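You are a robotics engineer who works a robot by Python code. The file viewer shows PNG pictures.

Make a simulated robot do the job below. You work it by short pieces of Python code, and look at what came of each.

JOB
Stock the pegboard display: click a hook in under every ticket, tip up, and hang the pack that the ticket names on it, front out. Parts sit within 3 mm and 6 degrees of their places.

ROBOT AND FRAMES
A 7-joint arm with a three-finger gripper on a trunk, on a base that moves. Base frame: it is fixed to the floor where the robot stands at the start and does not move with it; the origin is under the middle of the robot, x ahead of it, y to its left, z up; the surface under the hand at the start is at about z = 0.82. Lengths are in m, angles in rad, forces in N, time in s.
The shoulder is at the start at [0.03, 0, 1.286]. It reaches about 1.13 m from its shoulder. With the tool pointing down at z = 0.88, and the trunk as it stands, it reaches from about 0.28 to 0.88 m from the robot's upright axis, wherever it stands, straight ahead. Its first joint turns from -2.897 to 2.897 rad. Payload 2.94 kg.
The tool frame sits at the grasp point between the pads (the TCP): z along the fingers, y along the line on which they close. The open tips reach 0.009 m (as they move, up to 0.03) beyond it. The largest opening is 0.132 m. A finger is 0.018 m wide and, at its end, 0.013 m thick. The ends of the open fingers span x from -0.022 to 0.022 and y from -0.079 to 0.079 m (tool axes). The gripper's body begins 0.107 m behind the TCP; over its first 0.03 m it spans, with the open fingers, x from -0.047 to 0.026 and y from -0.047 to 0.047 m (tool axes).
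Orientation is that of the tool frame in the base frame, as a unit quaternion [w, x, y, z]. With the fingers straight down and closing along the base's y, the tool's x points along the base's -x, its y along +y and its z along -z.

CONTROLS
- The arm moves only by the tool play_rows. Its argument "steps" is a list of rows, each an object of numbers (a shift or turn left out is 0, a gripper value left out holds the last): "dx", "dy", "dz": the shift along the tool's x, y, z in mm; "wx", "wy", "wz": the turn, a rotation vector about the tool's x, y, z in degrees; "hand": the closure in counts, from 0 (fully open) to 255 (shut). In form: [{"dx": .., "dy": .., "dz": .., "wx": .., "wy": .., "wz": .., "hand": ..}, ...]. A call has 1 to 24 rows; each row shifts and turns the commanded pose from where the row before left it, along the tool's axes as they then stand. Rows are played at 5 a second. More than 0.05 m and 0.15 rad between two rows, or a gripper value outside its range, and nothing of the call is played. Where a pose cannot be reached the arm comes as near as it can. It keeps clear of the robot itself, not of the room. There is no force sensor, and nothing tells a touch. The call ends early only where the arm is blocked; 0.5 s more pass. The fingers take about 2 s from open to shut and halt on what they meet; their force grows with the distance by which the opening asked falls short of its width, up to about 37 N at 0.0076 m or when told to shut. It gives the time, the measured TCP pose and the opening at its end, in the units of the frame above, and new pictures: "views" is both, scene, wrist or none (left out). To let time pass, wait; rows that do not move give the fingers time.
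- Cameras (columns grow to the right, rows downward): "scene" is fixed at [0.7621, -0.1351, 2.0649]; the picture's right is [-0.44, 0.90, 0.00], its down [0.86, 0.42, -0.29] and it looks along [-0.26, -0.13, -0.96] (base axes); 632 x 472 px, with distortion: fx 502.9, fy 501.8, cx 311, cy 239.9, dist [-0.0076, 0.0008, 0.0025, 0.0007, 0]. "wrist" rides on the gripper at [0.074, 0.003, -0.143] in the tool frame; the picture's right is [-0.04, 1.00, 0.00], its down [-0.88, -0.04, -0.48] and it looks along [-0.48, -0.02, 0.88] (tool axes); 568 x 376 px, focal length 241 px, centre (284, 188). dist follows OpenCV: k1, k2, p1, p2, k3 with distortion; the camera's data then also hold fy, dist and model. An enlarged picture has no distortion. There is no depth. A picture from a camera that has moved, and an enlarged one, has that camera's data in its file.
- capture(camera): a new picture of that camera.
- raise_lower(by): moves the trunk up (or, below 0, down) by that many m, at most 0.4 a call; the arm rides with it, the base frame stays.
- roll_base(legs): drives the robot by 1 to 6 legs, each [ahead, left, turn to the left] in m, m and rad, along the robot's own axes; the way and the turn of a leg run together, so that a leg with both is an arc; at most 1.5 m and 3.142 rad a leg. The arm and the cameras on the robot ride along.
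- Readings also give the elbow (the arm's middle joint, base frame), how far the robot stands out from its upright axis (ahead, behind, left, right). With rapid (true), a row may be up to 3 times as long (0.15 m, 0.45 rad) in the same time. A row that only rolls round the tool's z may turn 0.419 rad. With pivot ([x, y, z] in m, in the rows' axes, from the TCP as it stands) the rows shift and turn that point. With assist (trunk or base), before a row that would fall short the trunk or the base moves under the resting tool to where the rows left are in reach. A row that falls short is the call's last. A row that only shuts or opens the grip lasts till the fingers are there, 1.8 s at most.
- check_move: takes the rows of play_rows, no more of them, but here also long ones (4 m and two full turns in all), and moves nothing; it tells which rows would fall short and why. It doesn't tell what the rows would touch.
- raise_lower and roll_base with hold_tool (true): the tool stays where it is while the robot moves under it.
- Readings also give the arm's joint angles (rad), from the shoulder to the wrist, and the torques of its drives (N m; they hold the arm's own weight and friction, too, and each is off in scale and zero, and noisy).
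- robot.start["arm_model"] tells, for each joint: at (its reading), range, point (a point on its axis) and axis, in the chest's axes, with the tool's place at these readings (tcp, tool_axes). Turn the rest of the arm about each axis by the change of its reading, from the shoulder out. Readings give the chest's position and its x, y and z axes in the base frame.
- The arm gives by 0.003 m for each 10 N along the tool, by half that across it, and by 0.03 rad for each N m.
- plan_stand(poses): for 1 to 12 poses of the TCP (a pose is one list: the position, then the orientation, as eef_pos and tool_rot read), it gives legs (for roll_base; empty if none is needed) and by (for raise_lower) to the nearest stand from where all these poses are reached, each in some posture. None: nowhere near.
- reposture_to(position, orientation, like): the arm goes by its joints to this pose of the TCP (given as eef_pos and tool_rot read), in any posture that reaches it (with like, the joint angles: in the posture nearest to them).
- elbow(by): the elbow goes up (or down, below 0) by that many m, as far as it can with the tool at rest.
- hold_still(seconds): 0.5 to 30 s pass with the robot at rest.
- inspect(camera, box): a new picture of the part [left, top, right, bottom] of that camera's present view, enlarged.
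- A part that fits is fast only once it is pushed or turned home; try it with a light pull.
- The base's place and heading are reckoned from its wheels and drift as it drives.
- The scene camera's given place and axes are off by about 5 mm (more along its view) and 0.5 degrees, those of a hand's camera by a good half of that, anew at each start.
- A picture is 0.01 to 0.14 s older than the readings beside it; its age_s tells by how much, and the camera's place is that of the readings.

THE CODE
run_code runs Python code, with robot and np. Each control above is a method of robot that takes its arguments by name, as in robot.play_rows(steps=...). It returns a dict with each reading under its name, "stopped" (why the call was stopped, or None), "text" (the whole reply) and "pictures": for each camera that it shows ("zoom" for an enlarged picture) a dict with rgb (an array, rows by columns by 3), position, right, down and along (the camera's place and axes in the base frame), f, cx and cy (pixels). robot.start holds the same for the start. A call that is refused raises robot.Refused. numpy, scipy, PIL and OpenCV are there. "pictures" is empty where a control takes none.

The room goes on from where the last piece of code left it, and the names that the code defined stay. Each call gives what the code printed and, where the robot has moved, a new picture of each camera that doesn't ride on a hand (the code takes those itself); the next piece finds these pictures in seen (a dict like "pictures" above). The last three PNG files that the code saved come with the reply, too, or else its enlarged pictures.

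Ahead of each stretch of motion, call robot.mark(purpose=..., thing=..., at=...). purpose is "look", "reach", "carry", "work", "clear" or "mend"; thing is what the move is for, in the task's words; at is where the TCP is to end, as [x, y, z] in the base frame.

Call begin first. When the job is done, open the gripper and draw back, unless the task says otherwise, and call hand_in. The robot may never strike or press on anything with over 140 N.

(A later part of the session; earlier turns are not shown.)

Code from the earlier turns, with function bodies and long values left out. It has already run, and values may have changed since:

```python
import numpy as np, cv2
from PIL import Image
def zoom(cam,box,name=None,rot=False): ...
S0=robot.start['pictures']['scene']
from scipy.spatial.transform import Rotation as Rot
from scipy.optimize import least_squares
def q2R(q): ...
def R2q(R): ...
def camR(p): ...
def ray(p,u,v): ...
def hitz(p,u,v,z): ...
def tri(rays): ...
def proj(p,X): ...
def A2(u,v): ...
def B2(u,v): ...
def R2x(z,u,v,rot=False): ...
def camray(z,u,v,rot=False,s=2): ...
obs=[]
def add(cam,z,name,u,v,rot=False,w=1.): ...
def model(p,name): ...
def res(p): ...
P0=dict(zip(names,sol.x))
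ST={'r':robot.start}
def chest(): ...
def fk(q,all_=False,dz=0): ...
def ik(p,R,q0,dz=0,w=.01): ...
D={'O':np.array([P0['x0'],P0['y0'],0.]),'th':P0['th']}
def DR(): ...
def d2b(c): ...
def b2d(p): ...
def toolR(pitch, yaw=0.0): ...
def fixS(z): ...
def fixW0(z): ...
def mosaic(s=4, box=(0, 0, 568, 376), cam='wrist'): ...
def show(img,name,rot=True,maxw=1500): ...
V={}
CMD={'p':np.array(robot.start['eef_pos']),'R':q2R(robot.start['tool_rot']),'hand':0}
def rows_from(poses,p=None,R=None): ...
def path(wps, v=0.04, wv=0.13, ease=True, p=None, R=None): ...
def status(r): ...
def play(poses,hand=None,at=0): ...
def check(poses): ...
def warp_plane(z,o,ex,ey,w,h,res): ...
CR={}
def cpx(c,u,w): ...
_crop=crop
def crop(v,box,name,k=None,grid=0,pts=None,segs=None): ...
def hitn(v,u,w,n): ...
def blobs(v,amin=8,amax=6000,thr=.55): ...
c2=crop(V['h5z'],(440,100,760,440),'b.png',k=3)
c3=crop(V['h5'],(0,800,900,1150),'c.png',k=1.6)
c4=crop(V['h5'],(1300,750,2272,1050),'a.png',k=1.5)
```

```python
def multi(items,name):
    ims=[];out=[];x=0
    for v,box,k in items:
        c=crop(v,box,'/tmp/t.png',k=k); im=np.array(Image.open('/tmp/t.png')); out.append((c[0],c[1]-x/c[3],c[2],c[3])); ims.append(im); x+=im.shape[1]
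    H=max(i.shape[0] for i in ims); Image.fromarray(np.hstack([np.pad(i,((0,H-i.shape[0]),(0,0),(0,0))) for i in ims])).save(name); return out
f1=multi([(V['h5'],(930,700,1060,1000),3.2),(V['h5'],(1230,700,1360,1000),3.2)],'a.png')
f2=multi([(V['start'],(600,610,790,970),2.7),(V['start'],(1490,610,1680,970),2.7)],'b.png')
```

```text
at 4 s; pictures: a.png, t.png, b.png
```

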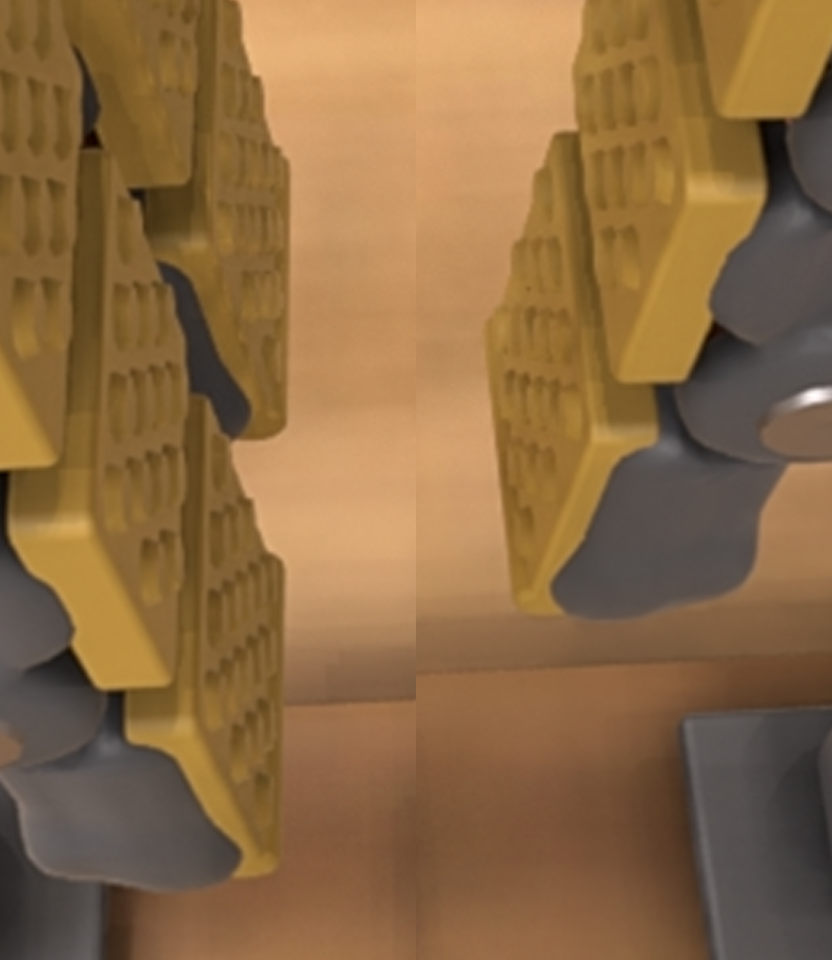

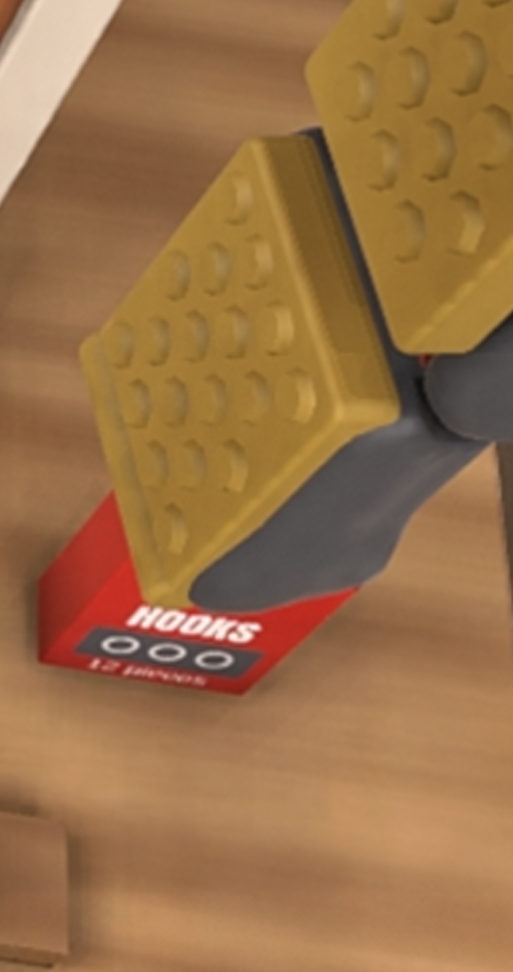

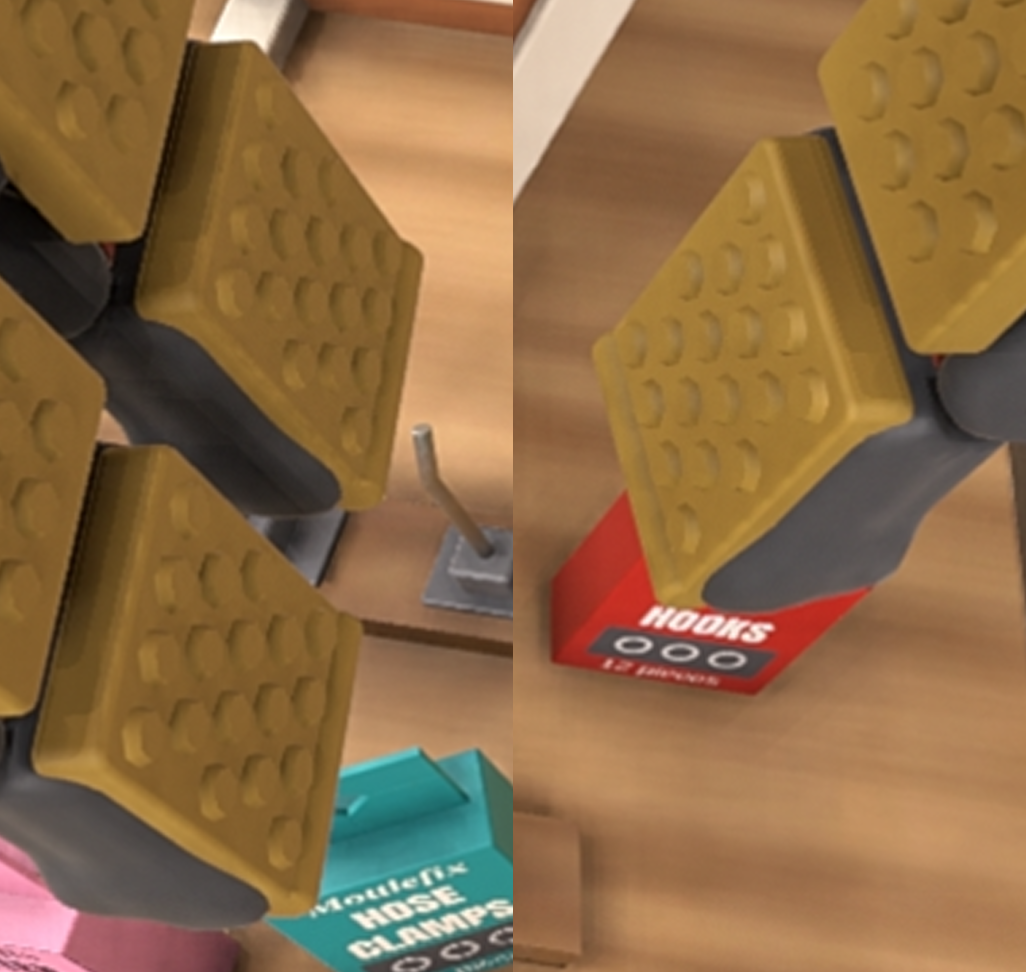

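```python
BN,LC,PG=0.1856,0.3133,0.0254
OB=[]   # (view,key,xy normalised,weight)
def nrm(v,px): return np.array([(px[0]-v['cx'])/v['f'],(px[1]-v['cy'])/v['f']])
def addc(view,c,key,u,w,sig=1.): OB.append((view,key,nrm(c[0],cpx(c,u,w)),964/sig))
# par: name -> (value, prior sigma)
PAR={'x0':(P0['x0'],1),'y0':(P0['y0'],1),'th':(P0['th'],1),'z0':(.9695,1),'hn':(0,1),'hl':(0,1),'hs':(.07,1),'hth':(0,.01),'zp':(.8404,1),'pw':(.02,1),'ph':(.0115,1),
 'tn':(.0076,1),'tz':(.0713,1),'bh':(.014,1),'kz':(.055,1),'rn':(0,.002),'fz0':(.009,.0005),'fz1':(.029,.01),'fy':(0,.0005),'fw':(.0087,.0005),'fx':(.013,.0005),'bw':(.009,1),'bd':(.009,1)}
for i in range(10): PAR['dn%d'%i]=(0,.0003); PAR['dl%d'%i]=(0,.0003)
for i in range(6): PAR['m%d'%i]=(0,.003 if i<3 else .005); PAR['s%d'%i]=(0,.005 if i<3 else .008)
VIEWS=[]
def addview(n):
    if n not in VIEWS:
        VIEWS.append(n)
        for i in range(6): PAR['v_%s_%d'%(n,i)]=(0,.0006 if i<3 else .0015)
def nominal():
    vs=[V[n] for n in V if 'tR' in V[n] and not n.endswith('z')]
    return np.mean([v['tR'].T@(v['position']-v['tp']) for v in vs],0),Rot.from_matrix([v['tR'].T@camR(v) for v in vs]).mean().as_matrix()
NOM=nominal()
def toolread(v):
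    R2=camR(v)@NOM[1].T; R=Rot.from_matrix([v['tR'],R2]).mean().as_matrix()
    return (v['tp']+v['position']-R@NOM[0])/2,R
def mount(P): return NOM[0]+[P['m0'],P['m1'],P['m2']],NOM[1]@Rot.from_rotvec([P['m3'],P['m4'],P['m5']]).as_matrix()
def toolpose(P,n):
    p,R=V[n]['read']; e=np.array([P['v_%s_%d'%(n,i)] for i in range(6)]); return p+e[:3],R@Rot.from_rotvec(e[3:]).as_matrix()
def hookc(P,i): return np.array([P['hn']+P['dn%d'%i]-P['hth']*(i-4.5)*.07,P['hl']+i*P['hs']+P['dl%d'%i],P['zp']])
def keypt(P,k):
    t=k[0]
    if t=='g': return np.array([BN,LC+k[1]*PG,P['z0']+k[2]*PG])
    if t=='tip': return hookc(P,k[1])+[P['tn'],0,P['tz']]
    if t=='knee': return hookc(P,k[1])+[P['rn'],0,P['kz']]
    if t=='rb': return hookc(P,k[1])+[P['rn'],0,P['bh']]
    if t=='pl': return hookc(P,k[1])+[k[2][0]*P['ph'],k[2][1]*P['pw'],0]
    if t=='bl': return hookc(P,k[1])+[k[2][0]*P['bd'],k[2][1]*P['bw'],P['bh']]
    if t=='sh': return hookc(P,k[1])*[1,1,0]+[P['shn'],k[2]*PG/2,P['shz']]
    if t=='pt': return np.array([P[k[1]+'_n'],P[k[1]+'_l'],P[k[1]+'_z']])
def resid(x,keys):
    P=dict(zip(keys,x)); Rd=Rot.from_euler('z',P['th']).as_matrix(); O=np.array([P['x0'],P['y0'],0]); mp,mR=mount(P)
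    cams={'s':(S0['position']+[P['s0'],P['s1'],P['s2']],camR(S0)@Rot.from_rotvec([P['s3'],P['s4'],P['s5']]).as_matrix())}
    for n in VIEWS:
        p,R=toolpose(P,n); cams[n]=(p+R@mp,R@mR)
    r=[]
    for view,k,xy,w in OB:
        if k[0]=='f':
            X=np.array([k[2]*P['fx']+k[3]*P['fw'],(1 if k[2] else -1)*(V[view]['gw']/2+P['fy']),P[k[1]]]); c=(X-mp)@mR
        else:
            o,R=cams[view]; c=(O+Rd@keypt(P,k)-o)@R
        r+=[(c[0]/c[2]-xy[0])*w,(c[1]/c[2]-xy[1])*w]
    return np.r_[r,[(P[k]-PAR[k][0])/PAR[k][1] for k in keys]]
SOL={}
def solve(pr=True):
    global NOM
    NOM=nominal()
    for n in VIEWS: V[n]['read']=toolread(V[n])
    keys=list(PAR); x0=np.array([SOL.get(k,PAR[k][0]) for k in keys])
    s=least_squares(resid,x0,args=(keys,),x_scale=.001,loss='soft_l1',f_scale=2.); SOL.update(zip(keys,map(float,s.x)))
    sd=np.sqrt(np.diag(np.linalg.inv(s.jac.T@s.jac))); e=np.linalg.norm(s.fun[:2*len(OB)].reshape(-1,2),axis=1)
    D['O']=np.array([SOL['x0'],SOL['y0'],0]); D['th']=SOL['th']
    if pr:
        print(' '.join('%s=%.4f(%.1f)'%(k,SOL[k],d*1000) for k,d in zip(keys,sd) if not k.startswith('v_')))
        for n in VIEWS: print(n,(np.array([SOL['v_%s_%d'%(n,i)] for i in range(6)])*1000).round(1),end='; ')
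        print('\nrms',np.sqrt((e**2).mean()),[(OB[i][0],OB[i][1],round(e[i],1)) for i in np.argsort(-e)[:6]])
GRID=[(s*11.5,k) for s in(-1,1) for k in range(-5,14)]+[((j-2)*4+s*.5,k) for j in range(5) for s in(-1,1) for k in(0,8)]
def addgrid(n,v=None,tol=.009):
    v=v or V[n]; B=V[n].get('blobs'); B=blobs(V[n]) if B is None else B; V[n]['blobs']=B; G=np.array([[LC+a*PG,SOL.get('z0',.9695)+b*PG] for a,b in GRID]); c=0
    for b in B:
        X=hitn(v,b[0],b[1],BN); d=np.linalg.norm(G-X[1:],axis=1); i=d.argmin()
        if d[i]<tol: OB.append((n,('g',)+GRID[i],nrm(V[n],b),964/.4)); c+=1
    addview(n); return c
print(addgrid('start',fixW0(V['start'])),addgrid('h5'))
for cam,name,xy,f in obs:
    if name[0] in('tip','pl'): OB.append(('s' if cam=='s' else 'start',name,xy,f*1.5))
for vw,f,fz,pp in (('start',f2,'fz0',[(423,253),(383,505),(363,620),(315,916),(592,348),(655,603)]),('h5',f1,'fz1',[(289,155),(286,435),(284,560),(278,872),(486,320),(516,611)])):
    for i,(a,b) in enumerate([(-1,-1),(-1,1),(1,-1),(1,1),(0,-1),(0,1)]): addc(vw,f[i//4],('f',fz,a,b),*pp[i],sig=1.5)
addc('h5',c2,('tip',5),511,156,.6); addc('h5',c2,('rb',5),520,660,.8)
for c,uv in [((1,1),(199,562)),((1,-1),(828,534)),((-1,1),(206,928)),((-1,-1),(853,898))]: addc('h5',c2,('pl',5,c),*uv)
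for k,uv in [(('tip',8),(261,146)),(('tip',7),(786,121)),(('knee',8),(327,235)),(('knee',7),(830,212)),(('rb',8),(549,311)),(('rb',7),(977,290)),(('rb',9),(119,332)),(('rb',6),(1403,270)),
   (('pl',7,(-1,1)),(891,386)),(('pl',7,(-1,-1)),(1128,375)),(('pl',7,(1,-1)),(1146,245)),(('pl',8,(-1,1)),(475,406)),(('pl',8,(-1,-1)),(712,396)),(('pl',8,(1,-1)),(749,264)),(('pl',9,(-1,1)),(53,427)),(('pl',9,(-1,-1)),(294,416)),(('pl',9,(1,-1)),(348,282)),
   (('bl',8,(-1,-1)),(594,353)),(('bl',8,(1,-1)),(620,268)),(('bl',9,(-1,-1)),(157,375)),(('bl',9,(1,-1)),(194,288)),(('bl',9,(-1,1)),(52,380))]: addc('h5',c3,k,*uv,sig=1.3)
for k,uv in [(('tip',4),(235,121)),(('tip',3),(707,100)),(('tip',2),(1172,78)),(('knee',3),(672,190)),(('knee',2),(1124,165)),(('rb',4),(154,290)),(('rb',3),(541,272)),(('rb',2),(925,253)),(('rb',1),(1304,235)),
   (('pl',4,(1,1)),(20,263)),(('pl',4,(-1,1)),(37,382)),(('pl',4,(-1,-1)),(249,372)),(('pl',3,(1,1)),(383,244)),(('pl',3,(-1,1)),(414,362)),(('pl',3,(-1,-1)),(625,353)),(('pl',2,(1,1)),(741,227)),(('pl',2,(-1,1)),(786,344)),(('pl',2,(-1,-1)),(998,334)),(('pl',1,(1,1)),(1096,210)),(('pl',1,(-1,1)),(1154,326)),(('pl',1,(-1,-1)),(1366,316))]: addc('h5',c4,k,*uv,sig=1.3)
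solve()
p,R=toolpose(SOL,'h5'); print(b2d(p),Rot.from_matrix(toolR(90).T@R).as_rotvec(degrees=True),hookc(SOL,5))
```

```text
34 9
x0=0.4244(0.7) y0=-0.5102(0.5) th=-0.2116(1.8) z0=0.9678(0.8) hn=0.0010(0.2) hl=-0.0014(0.3) hs=0.0698(0.1) hth=0.0005(0.6) zp=0.8354(0.9) pw=0.0198(0.1) ph=0.0114(0.1) tn=0.0077(0.1) tz=0.0722(0.2) bh=0.0151(0.2) kz=0.0582(0.3) rn=-0.0002(0.1) fz0=0.0089(0.5) fz1=0.0297(0.7) fy=0.0001(0.2) fw=0.0091(0.1) fx=0.0130(0.1) bw=0.0088(0.2) bd=0.0070(0.2) dn0=-0.0001(0.2) dl0=-0.0000(0.2) dn1=0.0000(0.2) dl1=0.0001(0.2) dn2=0.0000(0.2) dl2=-0.0001(0.2) dn3=-0.0000(0.2) dl3=-0.0000(0.2) dn4=-0.0000(0.2) dl4=-0.0000(0.2) dn5=0.0001(0.1) dl5=0.0000(0.1) dn6=0.0000(0.2) dl6=0.0001(0.2) dn7=0.0000(0.2) dl7=0.0001(0.2) dn8=-0.0000(0.2) dl8=0.0000(0.2) dn9=-0.0000(0.2) dl9=-0.0001(0.2) m0=-0.0039(0.3) s0=-0.0004(3.8) m1=-0.0005(0.3) s1=0.0007(3.3) m2=0.0067(0.7) s2=0.0098(1.9) m3=0.0009(1.2) s3=0.0044(3.0) m4=0.0048(1.3) s4=-0.0058(2.8) m5=0.0023(1.4) s5=-0.0090(2.1)
start [-0.1  0.3  0.3 -0.8 -0.  -0.3]; h5 [ 0.1 -0.3 -0.4  0.2  0.   0.3]; 
rms 0.8772811705328141 [('h5', ('bl', 9, (-1, 1)), np.float64(4.0)), ('h5', ('g', -8.5, 0), np.float64(3.1)), ('start', ('pl', 3, (-1, -1)), np.float64(2.3)), ('h5', ('knee', 3), np.float64(2.2)), ('start', ('pl', 0, (-1, 1)), np.float64(2.2)), ('start', ('pl', 0, (1, -1)), np.float64(2.0))]
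[-0.0044  0.3486  0.9666] [-0.0475 -0.1007  0.1438] [0.001  0.3479 0.8354]
at 4 s; pictures: none, as the robot has not moved
```

```python
CMD['p'],CMD['R']=toolpose(SOL,'h5')
h=hookc(SOL,5); g=h+[0,0,.031]
ps=path([(d2b(g+[0,0,.05]),toolR(90)),(d2b(g),toolR(90))],v=.03)
r=play(ps)
V['g5']=mosaic(4); show(V['g5'],'a.png')
def campose(p,R):
    mp,mR=mount(SOL); return p+R@mp,R@mR
def withpose(v,p,R):
    v=dict(v); o,C=campose(p,R); v['position']=o; v['right'],v['down'],v['along']=C.T; return v
def hooksegs(c,R=np.eye(3)):
    S=[]
    def rect(a,b,z): 
        q=[(a,b,z),(a,-b,z),(-a,-b,z),(-a,b,z)]; return [(q[i],q[(i+1)%4]) for i in range(4)]
    S=rect(SOL['ph'],SOL['pw'],0)+rect(.008,.009,SOL['bh'])+[((0,0,SOL['bh']),(0,0,SOL['kz'])),((0,0,SOL['kz']),(SOL['tn'],0,SOL['tz']))]
    return np.array(S)@R.T+c
v=withpose(V['g5'],*toolread(V['g5']))
segs=[proj(v,d2b(s)) for i in range(10) for s in hooksegs(hookc(SOL,i))]
crop(V['g5'],(650,600,1650,1100),'b.png',segs=segs); print(b2d(toolread(V['g5'])[0]),g)
```

```text
t 5.3 stopped None tcp(d) [-0.0001  0.3478  0.8666] err tool mm [ 1.1 -0.2 -0.2] rot deg [-0.01 -0.11  0.16] grip 0.0439
   q [0.353, 0.487, 0.738, 1.614, 0.009, 0.297, -0.147] tau [-0.47, -28.41, -19.42, -4.71, 0.01, -0.3, 0.07]
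[-0.0007  0.3476  0.8676] [0.001  0.3479 0.8664]
at 5 s; pictures: scene, a.png, b.png
```

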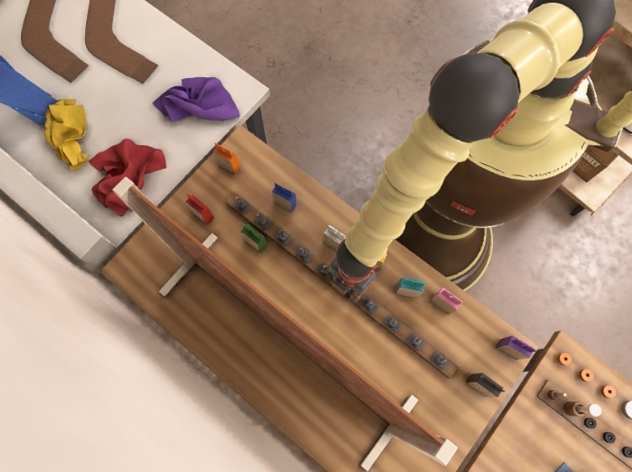

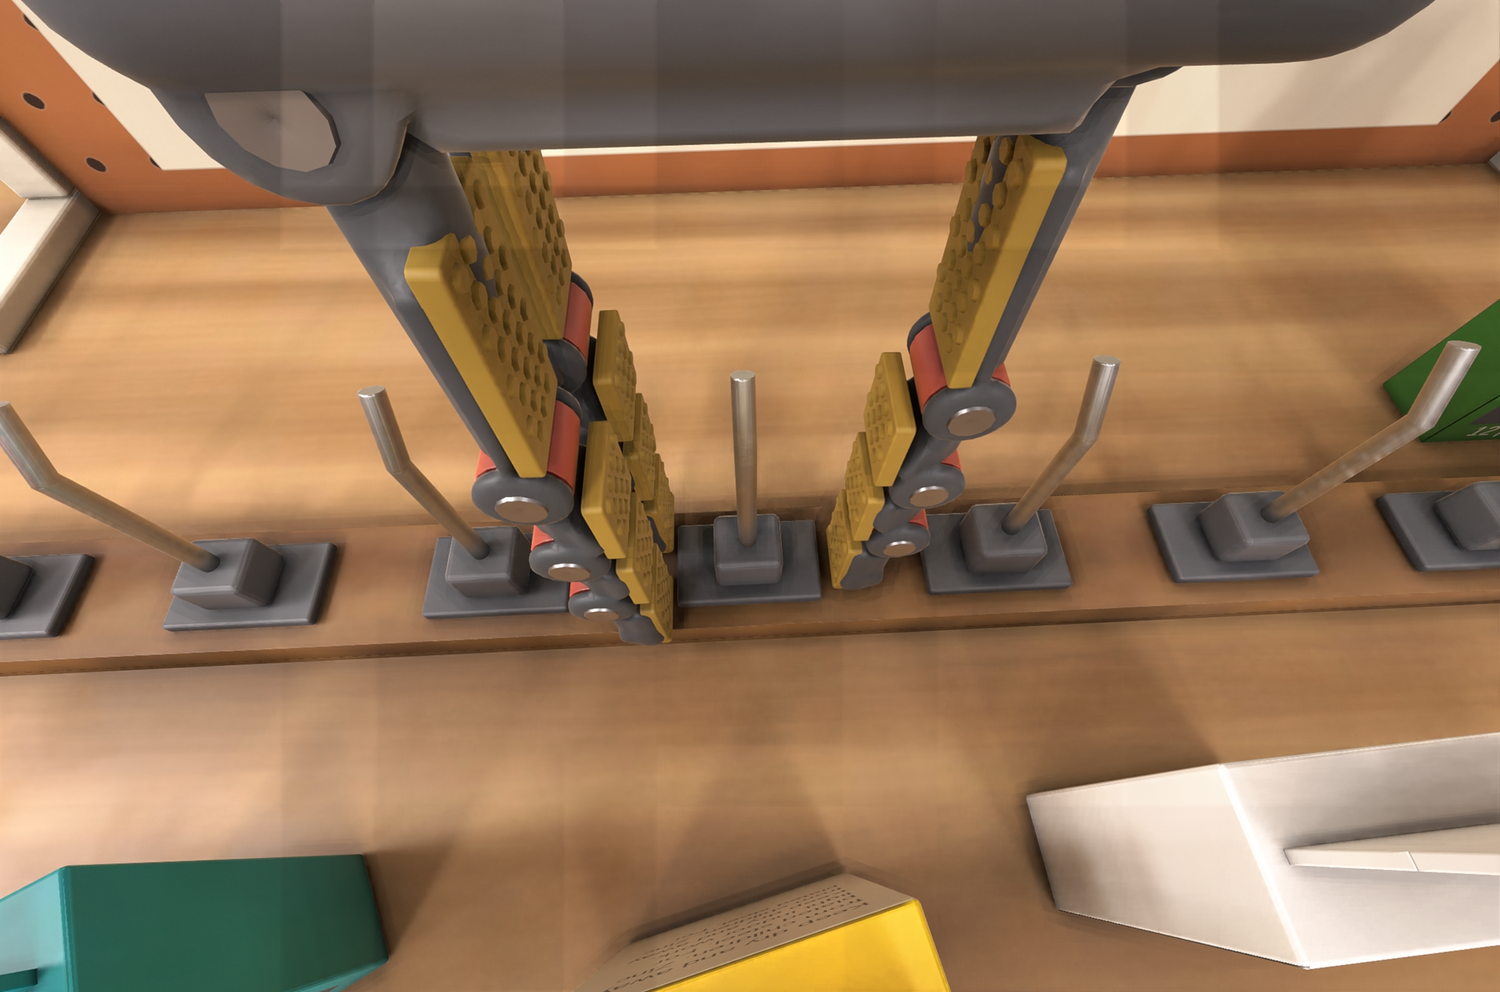

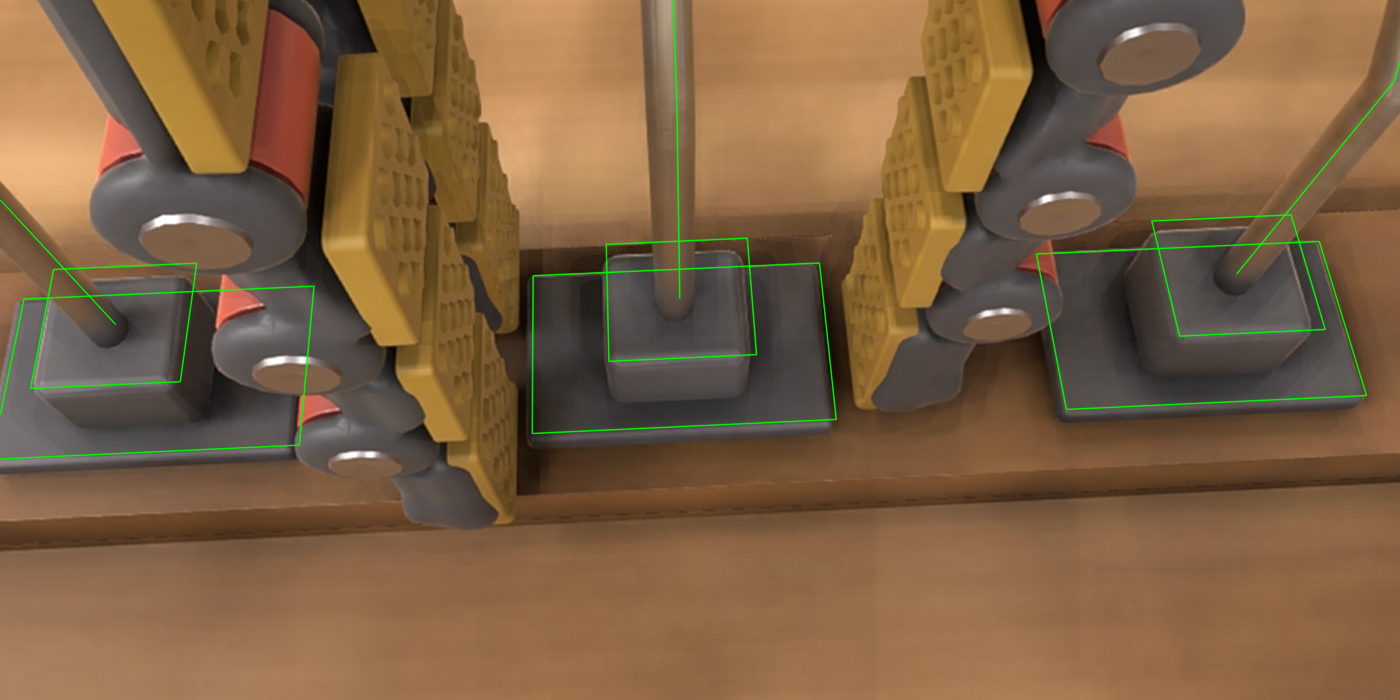

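```python
ca=crop(V['g5'],(0,540,900,1000),'a.png',k=1.6)
cb=crop(V['g5'],(1000,480,1750,950),'b.png',k=1.9)
cc=crop(V['g5'],(1700,480,2272,950),'c.png',k=1.9)
```

```text
at 5 s; pictures: a.png, b.png, c.png
```

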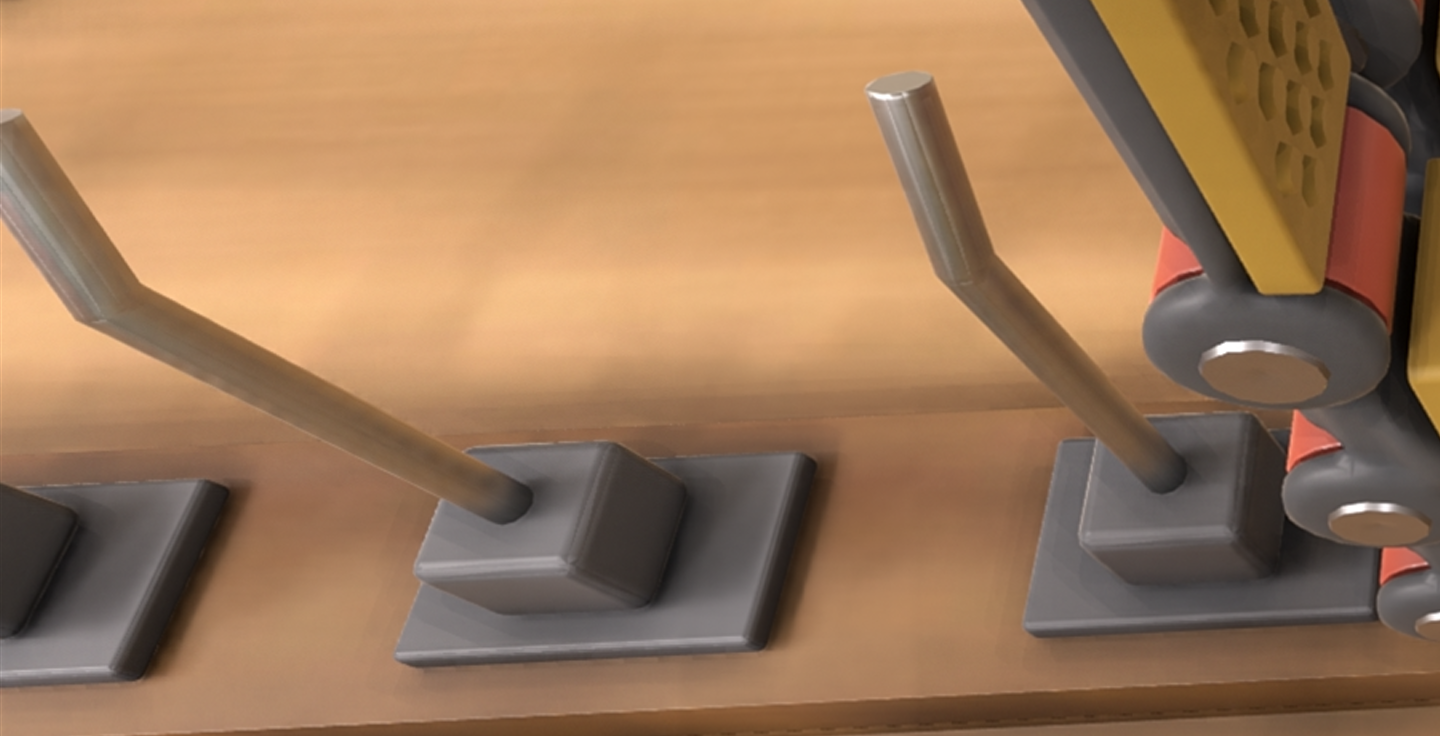

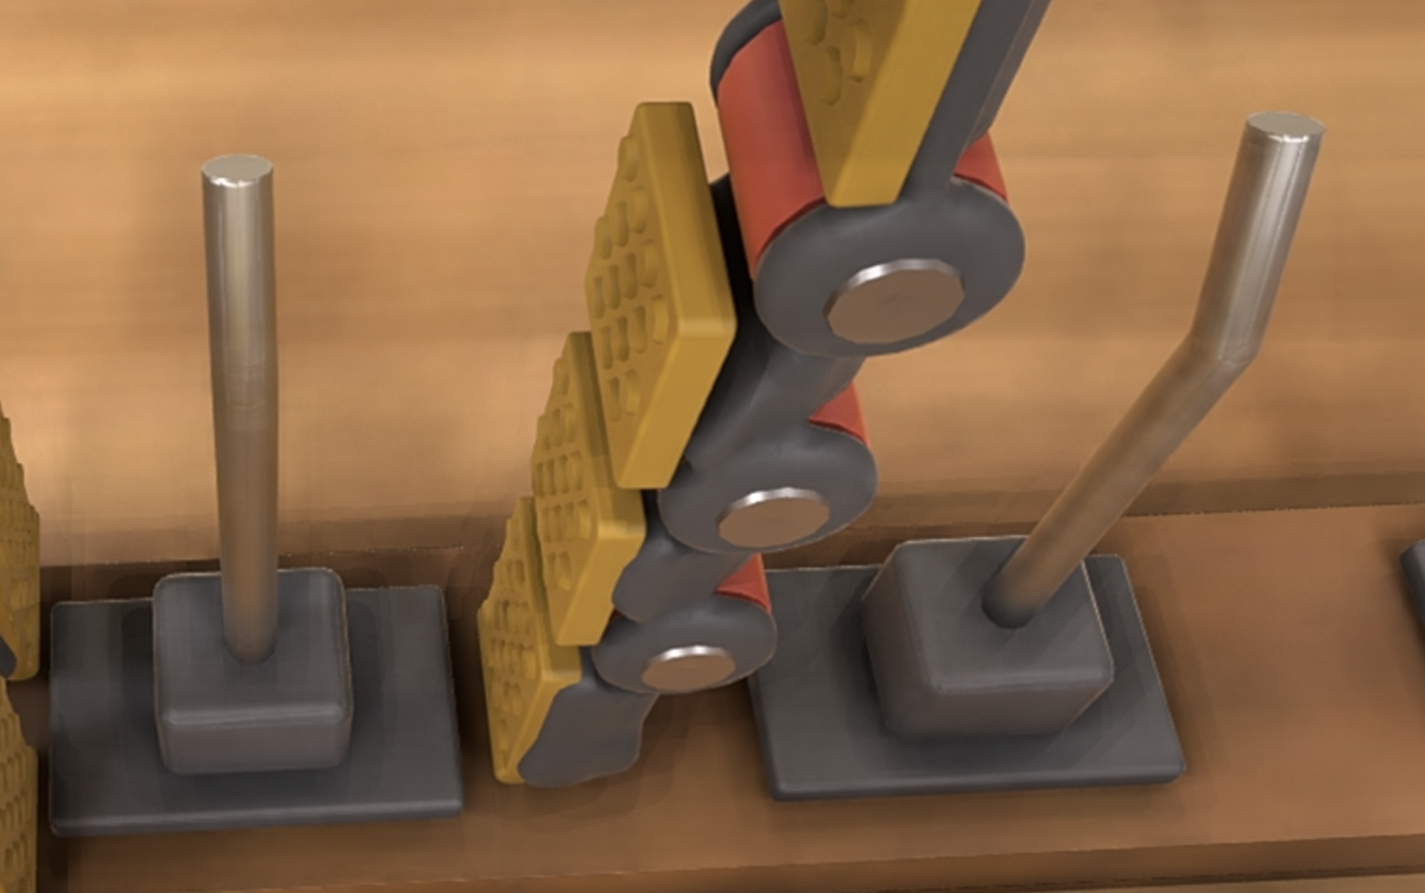

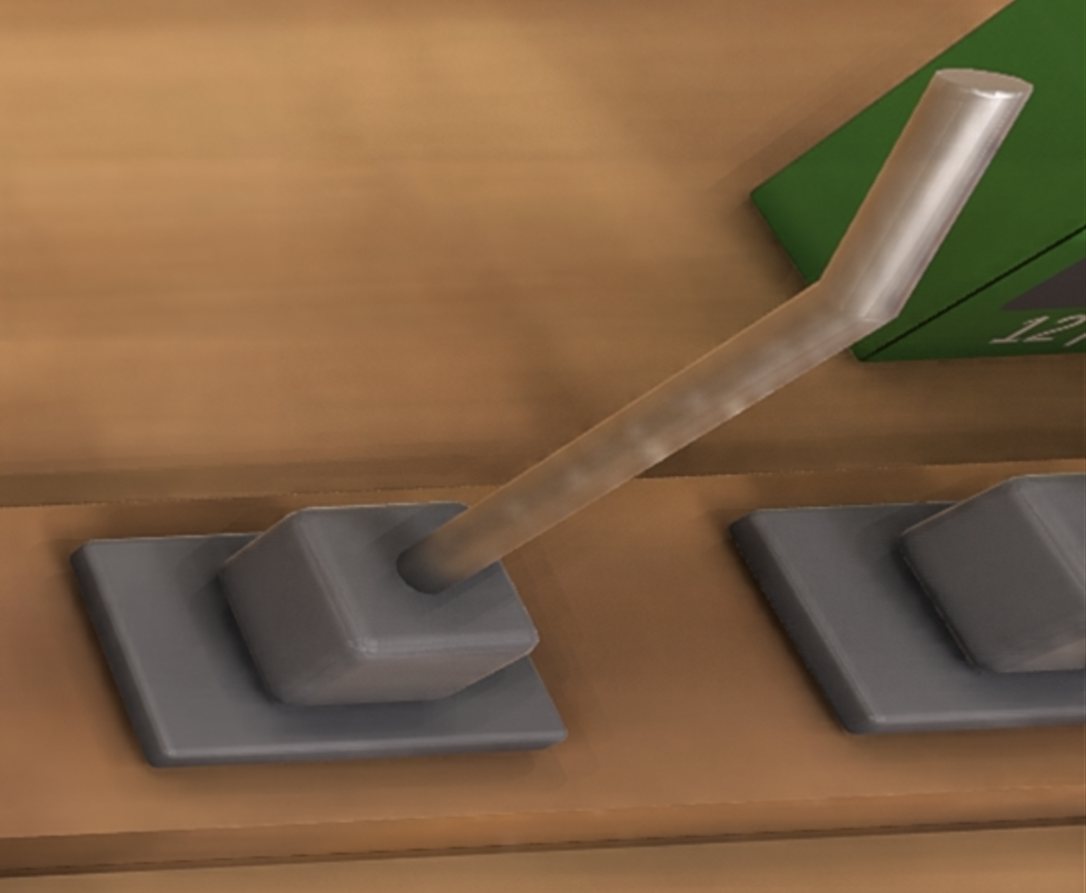

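```python
print(addgrid('g5',v))
for k,uv in [(('tip',6),(900,84)),(('knee',6),(964,272)),(('knee',7),(112,305)),(('rb',6),(1162,468)),(('rb',7),(506,499)),(('pl',6,(1,1)),(1061,439)),(('pl',6,(-1,1)),(1022,624)),(('pl',7,(-1,1)),(394,655)),(('pl',7,(-1,-1)),(750,640)),(('pl',7,(1,-1)),(804,452)),(('pl',8,(-1,-1)),(115,671)),(('pl',8,(1,-1)),(210,479)),(('bl',7,(-1,-1)),(570,565)),(('bl',7,(1,-1)),(618,440)),(('bl',6,(-1,-1)),(1233,532))]: addc('g5',ca,k,*uv,sig=1.3)
for k,uv in [(('tip',5),(237,168)),(('tip',4),(1285,124)),(('rb',5),(250,640)),(('rb',4),(1010,603)),(('pl',5,(1,1)),(51,604)),(('pl',5,(1,-1)),(443,586)),(('pl',5,(-1,1)),(50,822)),(('pl',5,(-1,-1)),(464,803)),(('pl',4,(1,-1)),(1121,555)),(('pl',4,(-1,1)),(777,786)),(('pl',4,(-1,-1)),(1186,766))]: addc('g5',cb,k,*uv,sig=1.)
for k,uv in [(('tip',3),(984,81)),(('knee',3),(856,302)),(('rb',3),(428,567)),(('pl',3,(1,1)),(85,541)),(('pl',3,(-1,1)),(165,755)),(('pl',3,(-1,-1)),(568,735)),(('pl',2,(1,1)),(752,510)),(('pl',2,(-1,1)),(872,721)),(('bl',3,(-1,1)),(358,647)),(('bl',3,(1,1)),(297,508))]: addc('g5',cc,k,*uv,sig=1.3)
solve()
p,R=toolpose(SOL,'g5'); print(b2d(p),Rot.from_matrix(toolR(90).T@R).as_rotvec(degrees=True),hookc(SOL,5))
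print('hook plate in tool',R.T@(d2b(hookc(SOL,5))-p))
```

```text
2
x0=0.4246(0.7) y0=-0.5099(0.4) th=-0.2111(1.7) z0=0.9676(0.8) hn=0.0009(0.2) hl=-0.0014(0.3) hs=0.0698(0.1) hth=0.0006(0.6) zp=0.8353(0.8) pw=0.0198(0.0) ph=0.0115(0.0) tn=0.0078(0.1) tz=0.0723(0.1) bh=0.0150(0.1) kz=0.0581(0.1) rn=-0.0002(0.1) fz0=0.0089(0.5) fz1=0.0297(0.7) fy=0.0001(0.2) fw=0.0091(0.1) fx=0.0130(0.1) bw=0.0090(0.1) bd=0.0072(0.1) dn0=-0.0001(0.2) dl0=-0.0000(0.2) dn1=0.0000(0.2) dl1=0.0001(0.2) dn2=0.0000(0.2) dl2=-0.0001(0.2) dn3=-0.0001(0.1) dl3=-0.0000(0.1) dn4=0.0001(0.1) dl4=-0.0001(0.1) dn5=0.0001(0.1) dl5=-0.0000(0.1) dn6=0.0000(0.1) dl6=0.0001(0.1) dn7=-0.0000(0.1) dl7=0.0000(0.2) dn8=-0.0001(0.2) dl8=0.0000(0.2) dn9=0.0000(0.2) dl9=-0.0001(0.2) m0=-0.0044(0.3) s0=-0.0001(3.8) m1=-0.0005(0.2) s1=0.0006(3.3) m2=0.0072(0.7) s2=0.0098(1.9) m3=0.0017(1.1) s3=0.0045(3.0) m4=0.0049(1.2) s4=-0.0054(2.8) m5=0.0022(1.3) s5=-0.0095(2.0)
start [-0.2  0.4  0.4 -0.6 -0.9 -0.7]; h5 [-0.1  0.  -0.2  0.4 -0.4 -0.1]; g5 [ 0.3 -0.4 -0.3 -0.3  1.5  0.6]; 
rms 1.0038466444230394 [('h5', ('bl', 9, (-1, 1)), np.float64(4.8)), ('h5', ('g', -8.5, 0), np.float64(3.1)), ('g5', ('knee', 6), np.float64(3.0)), ('g5', ('bl', 6, (-1, -1)), np.float64(2.9)), ('start', ('pl', 3, (-1, -1)), np.float64(2.6)), ('g5', ('bl', 7, (1, -1)), np.float64(2.3))]
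[-0.0001  0.347   0.867 ] [-0.0461 -0.0164  0.2052] [0.0009 0.3479 0.8353]
hook plate in tool [-0.001   0.0009  0.0316]
at 5 s; pictures: none, as the robot has not moved
```

```python
CMD['p'],CMD['R']=toolpose(SOL,'g5')
g=hookc(SOL,5)+[0,0,.0307]
r=play([[d2b(g),toolR(90),255],[d2b(g),toolR(90),None],[d2b(g),toolR(90),None],[d2b(g),toolR(90),None]])
V['c5']=mosaic(4,(214,90,356,270)); show(V['c5'],'a.png')
```

```text
t 6.3 stopped None tcp(d) [0.0002 0.348  0.8662] err tool mm [ 0.7  0.1 -0.2] rot deg [ 0.01  0.11 -0.03] grip 0.0179
   q [0.349, 0.492, 0.735, 1.609, 0.003, 0.302, -0.143] tau [-0.9, -27.43, -19.05, -4.92, 0.2, -0.52, -0.01]
at 6 s; pictures: scene, a.png
```

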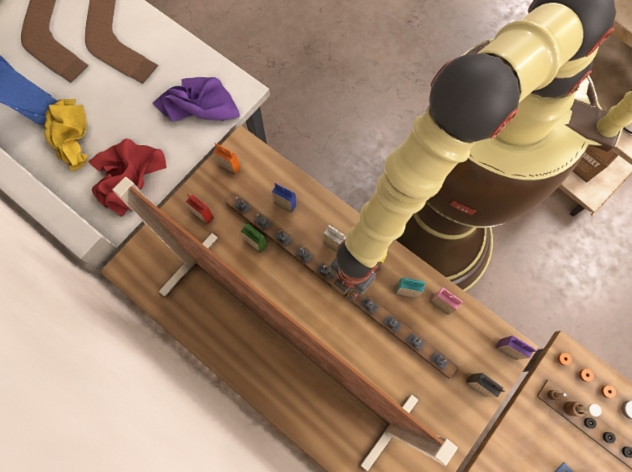

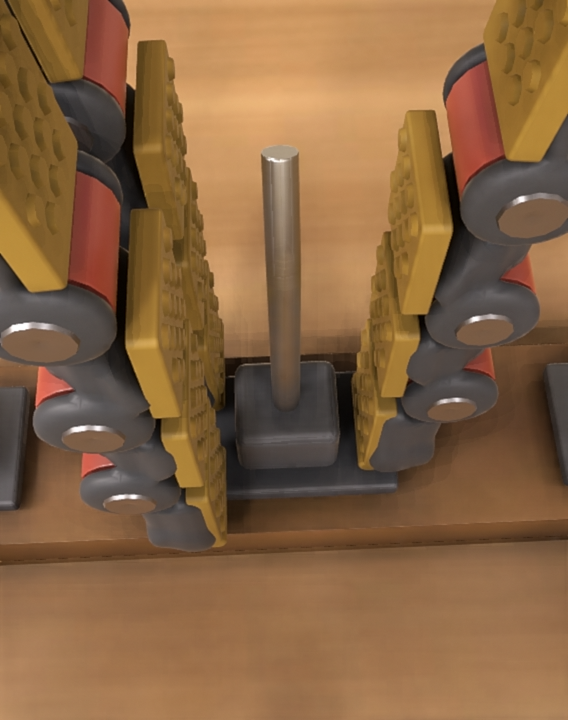

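```python
def holepos(j,row): return np.array([BN,LC+(j-2)*4*PG,SOL['z0']+row*8*PG])
robot.mark(purpose='carry',thing='hook',at=[float(x) for x in d2b(holepos(0,1)-[.033,0,0])])
ps=[[d2b(g+[0,0,dz]),toolR(90),None] for dz in (0,.004,.014,.03,.05,.065,.07)]
r=play(ps)
V['l5']=mosaic(4); show(V['l5'],'a.png')
cb=crop(V['l5'],(900,500,1400,1100),'b.png',k=1.7)
```

```text
t 8.0 stopped None tcp(d) [0.0008 0.3473 0.9367] err tool mm [ 0.1 -0.6 -0.7] rot deg [-0.1   0.13  0.08] grip 0.0179
   q [0.349, 0.36, 0.693, 1.686, 0.007, 0.401, -0.145] tau [-0.19, -26.65, -20.57, -6.32, 0.17, -0.28, -0.02]
at 8 s; pictures: scene, a.png, b.png
```

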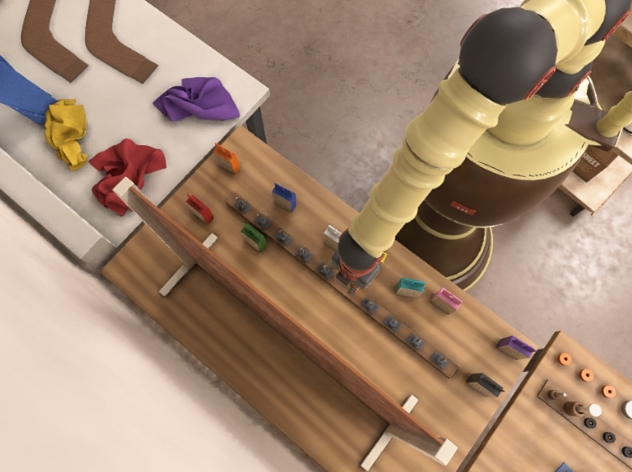

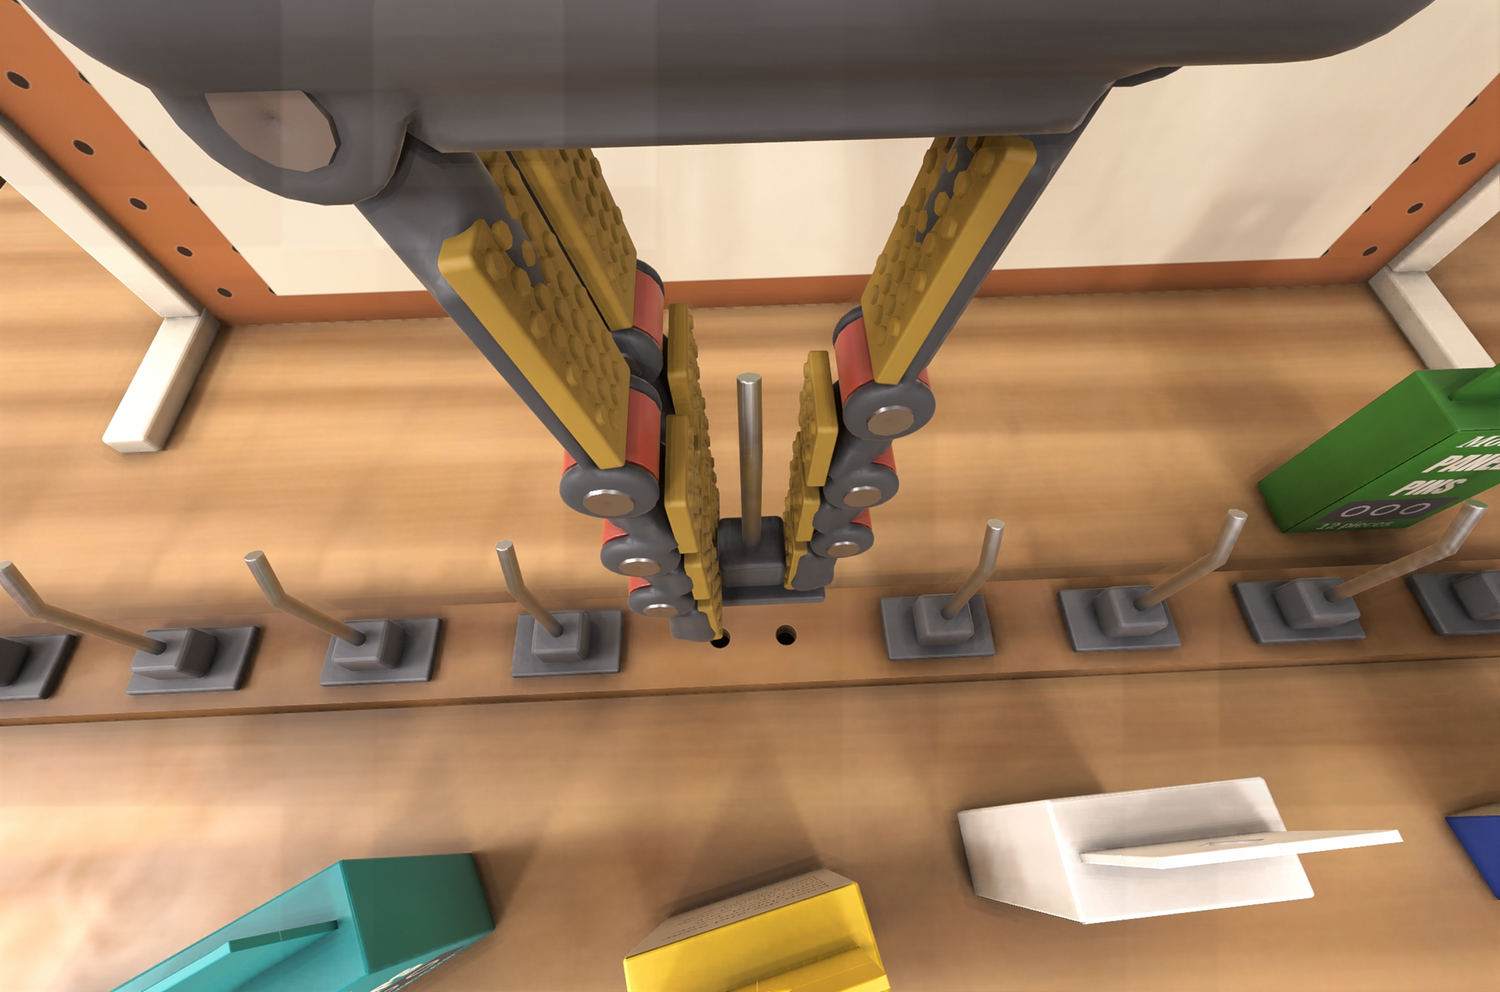

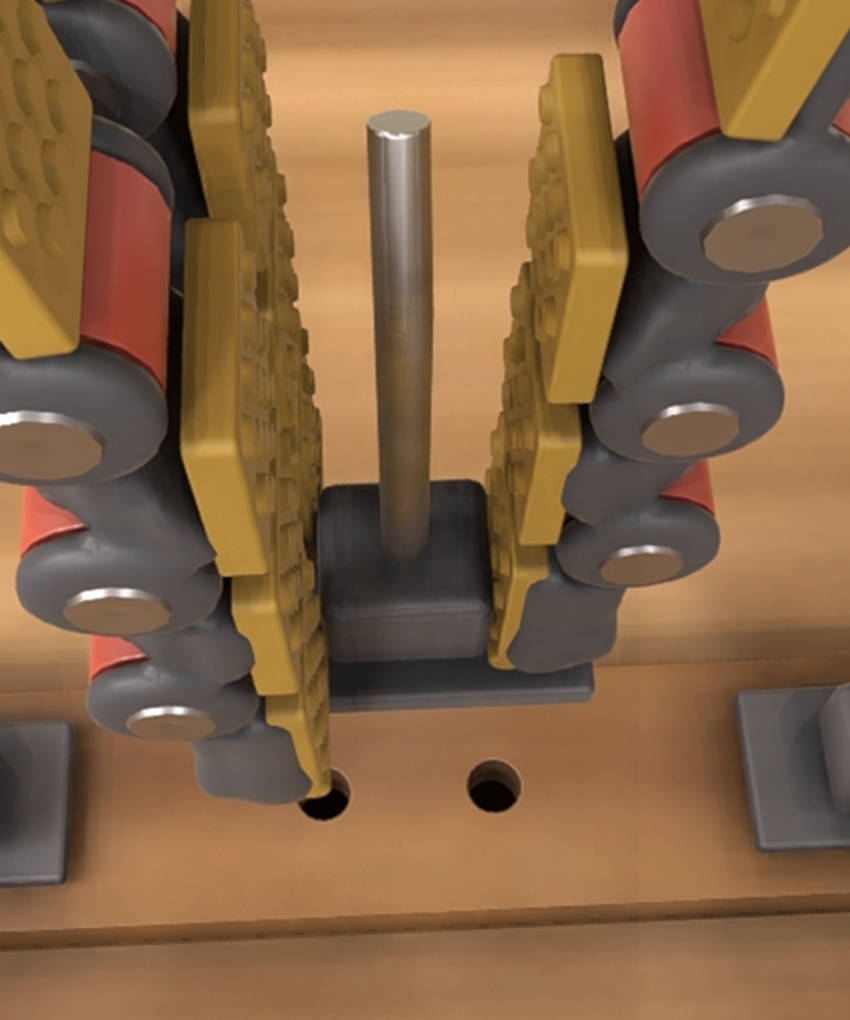

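```python
v=withpose(V['l5'],*toolread(V['l5'])); print(addgrid('l5',v))
cf=(V['l5'],0,0,1500/2272)
for k,uv in [(('tip',7),(254,555)),(('tip',6),(504,545.5)),(('tip',4),(995.5,523.5)),(('tip',3),(1237,513.5))]: addc('l5',cf,k,*uv,sig=2)
for k,uv in [(('pl',6,(1,-1)),(69,722)),(('pl',6,(-1,-1)),(62,878)),(('pl',4,(1,1)),(740,691)),(('pl',4,(-1,1)),(757,843))]: addc('l5',cb,k,*uv,sig=1)
solve()
v=withpose(V['l5'],*toolpose(SOL,'l5'))
for uv in [(494.5,786),(324,793.5)]: print('strip hole rel. plate centre',(b2d(hitz(v,*cpx(cb,*uv),SOL['zp']-.003))-hookc(SOL,5))*1000)
# hook frame: x toward the tip's bend, y along the plate, z along the rod; in the tool frame it is turned half round y
RH0=np.diag([-1.,1,-1])
def inhand(c,pts,z=.0307,pr=True):
    mp,mR=mount(SOL)
    M={'tip':[SOL['tn'],0,SOL['tz']],'rb':[SOL['rn'],0,SOL['bh']],'pr':[-SOL['ph'],-SOL['pw'],0]}
    def f(x):
        R=Rot.from_rotvec(x[3:]).as_matrix()@RH0; r=[]
        for k,uv in pts.items():
            cc=(x[:3]+R@M[k]-mp)@mR; r+=list((cc[:2]/cc[2]-nrm(c[0],cpx(c,*uv)))*964/(2 if k=='rb' else 1))
        return np.r_[r,(x[2]-z)/.0004,x[3]/.01,x[5]/.01]
    s=least_squares(f,[0,0,z,0,0,0],x_scale=.001)
    if pr: print('in hand mm',(s.x[:3]*1000).round(2),'deg',np.degrees(s.x[3:]).round(2),s.fun.round(1))
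    return s.x[:3],Rot.from_rotvec(s.x[3:]).as_matrix()@RH0
IH=inhand(cb,{'tip':(399,124),'rb':(405,541),'pr':(594,689)})
CMD['p'],CMD['R']=toolpose(SOL,'l5'); print(b2d(CMD['p']))
# path: pitch up in the arm's own plane, then yaw to the board
SH=np.array([0.033,0.0])
def azim(pd): 
    b=d2b(pd); return np.degrees(np.arctan2(b[1]-SH[1],b[0]-SH[0])-D['th'])
pre=holepos(0,1)-[.031+.04,0,0]
print(azim(b2d(CMD['p'])),azim(pre))
w1=np.array([.01,.32,1.03]); w2=np.array([.04,.24,1.12])
ps=path([(d2b(w1),toolR(62,azim(w1))),(d2b(w2),toolR(35,-12)),(d2b(pre),toolR(0))]); print(len(ps)); check(ps)
q=np.array(ST['r']['joint angles'])
for x in ps:
    q,e=ik(x[0],x[1],q); print(b2d(x[0]),q.round(2),round(e,4))
```

```text
8
x0=0.4243(0.7) y0=-0.5100(0.4) th=-0.2114(1.6) z0=0.9677(0.8) hn=0.0010(0.2) hl=-0.0014(0.3) hs=0.0699(0.1) hth=0.0005(0.6) zp=0.8353(0.8) pw=0.0198(0.0) ph=0.0115(0.0) tn=0.0078(0.1) tz=0.0723(0.1) bh=0.0150(0.1) kz=0.0581(0.1) rn=-0.0002(0.1) fz0=0.0089(0.5) fz1=0.0296(0.7) fy=0.0001(0.2) fw=0.0091(0.1) fx=0.0130(0.1) bw=0.0090(0.1) bd=0.0072(0.1) dn0=-0.0001(0.2) dl0=-0.0000(0.2) dn1=0.0000(0.2) dl1=0.0001(0.2) dn2=0.0000(0.2) dl2=-0.0001(0.2) dn3=-0.0001(0.1) dl3=-0.0000(0.1) dn4=0.0001(0.1) dl4=-0.0001(0.1) dn5=0.0001(0.1) dl5=0.0000(0.1) dn6=-0.0000(0.1) dl6=0.0001(0.1) dn7=-0.0000(0.1) dl7=0.0000(0.2) dn8=-0.0001(0.2) dl8=0.0000(0.2) dn9=0.0000(0.2) dl9=-0.0001(0.2) m0=-0.0041(0.3) s0=-0.0000(3.8) m1=-0.0006(0.2) s1=0.0006(3.3) m2=0.0069(0.7) s2=0.0100(1.8) m3=0.0015(1.0) s3=0.0046(3.0) m4=0.0046(1.1) s4=-0.0054(2.8) m5=0.0027(1.3) s5=-0.0091(1.9)
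start [-0.2  0.4  0.4 -0.7 -0.5 -0.6]; h5 [-0.1 -0.  -0.3  0.4 -0.2  0.1]; g5 [ 0.3 -0.5 -0.4 -0.2  1.6  0.7]; l5 [ 0.   0.1  0.2  0.  -0.7 -0.6]; 
rms 1.0009725386857293 [('h5', ('bl', 9, (-1, 1)), np.float64(4.9)), ('h5', ('g', -8.5, 0), np.float64(3.0)), ('g5', ('knee', 6), np.float64(2.8)), ('g5', ('bl', 6, (-1, -1)), np.float64(2.8)), ('start', ('pl', 3, (-1, -1)), np.float64(2.6)), ('g5', ('bl', 7, (1, -1)), np.float64(2.3))]
strip hole rel. plate centre [ -0.3271 -12.7357  -3.    ]
strip hole rel. plate centre [-0.3194 12.58   -3.    ]
in hand mm [-0.26 -0.   30.72] deg [-0.15 -0.61  0.13] [ 0.   0.   0.3 -0.2 -0.2  0.1  0.  -0.3  0.2]
[0.0014 0.3483 0.9358]
-7.915597584321413 -26.892098339423203
14
every row is in reach
[0.0016 0.3477 0.9465] [ 0.35  0.31  0.71  1.72  0.01  0.34 -0.12] 0.0
[0.0028 0.3437 0.9684] [ 0.36  0.22  0.73  1.8   0.02  0.22 -0.07] 0.0
[0.0049 0.3364 0.9911] [ 0.37  0.13  0.75  1.87  0.01  0.1  -0.02] 0.0
[0.0079 0.3266 1.015 ] [ 0.39  0.06  0.77  1.94  0.03 -0.03 -0.03] 0.0
[0.0117 0.3149 1.04  ] [ 0.42 -0.02  0.79  2.   -0.04 -0.17  0.03] 0.0
[0.0182 0.2959 1.0673] [ 0.46 -0.07  0.8   2.04 -0.1  -0.29  0.05] 0.0
[0.027  0.272  1.0939] [ 0.52 -0.11  0.82  2.06 -0.17 -0.42  0.08] 0.0
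[0.0372 0.2465 1.1157] [ 0.59 -0.12  0.84  2.05 -0.25 -0.57  0.11] 0.0
[0.0485 0.2217 1.131 ] [ 0.67 -0.1   0.88  2.02 -0.34 -0.73  0.14] 0.0
[0.0617 0.1963 1.1449] [ 0.74 -0.06  0.91  1.97 -0.44 -0.88  0.17] 0.0
[0.0764 0.1706 1.1565] [ 0.82  0.01  0.93  1.89 -0.55 -1.03  0.19] 0.0
[0.0924 0.1445 1.1652] [ 0.89  0.1   0.94  1.78 -0.65 -1.17  0.21] 0.0
[0.1093 0.1181 1.1702] [ 0.94  0.21  0.94  1.66 -0.75 -1.29  0.23] 0.0
[0.1146 0.1101 1.1709] [ 0.95  0.25  0.94  1.61 -0.77 -1.33  0.24] 0.0
at 8 s; pictures: scene
```

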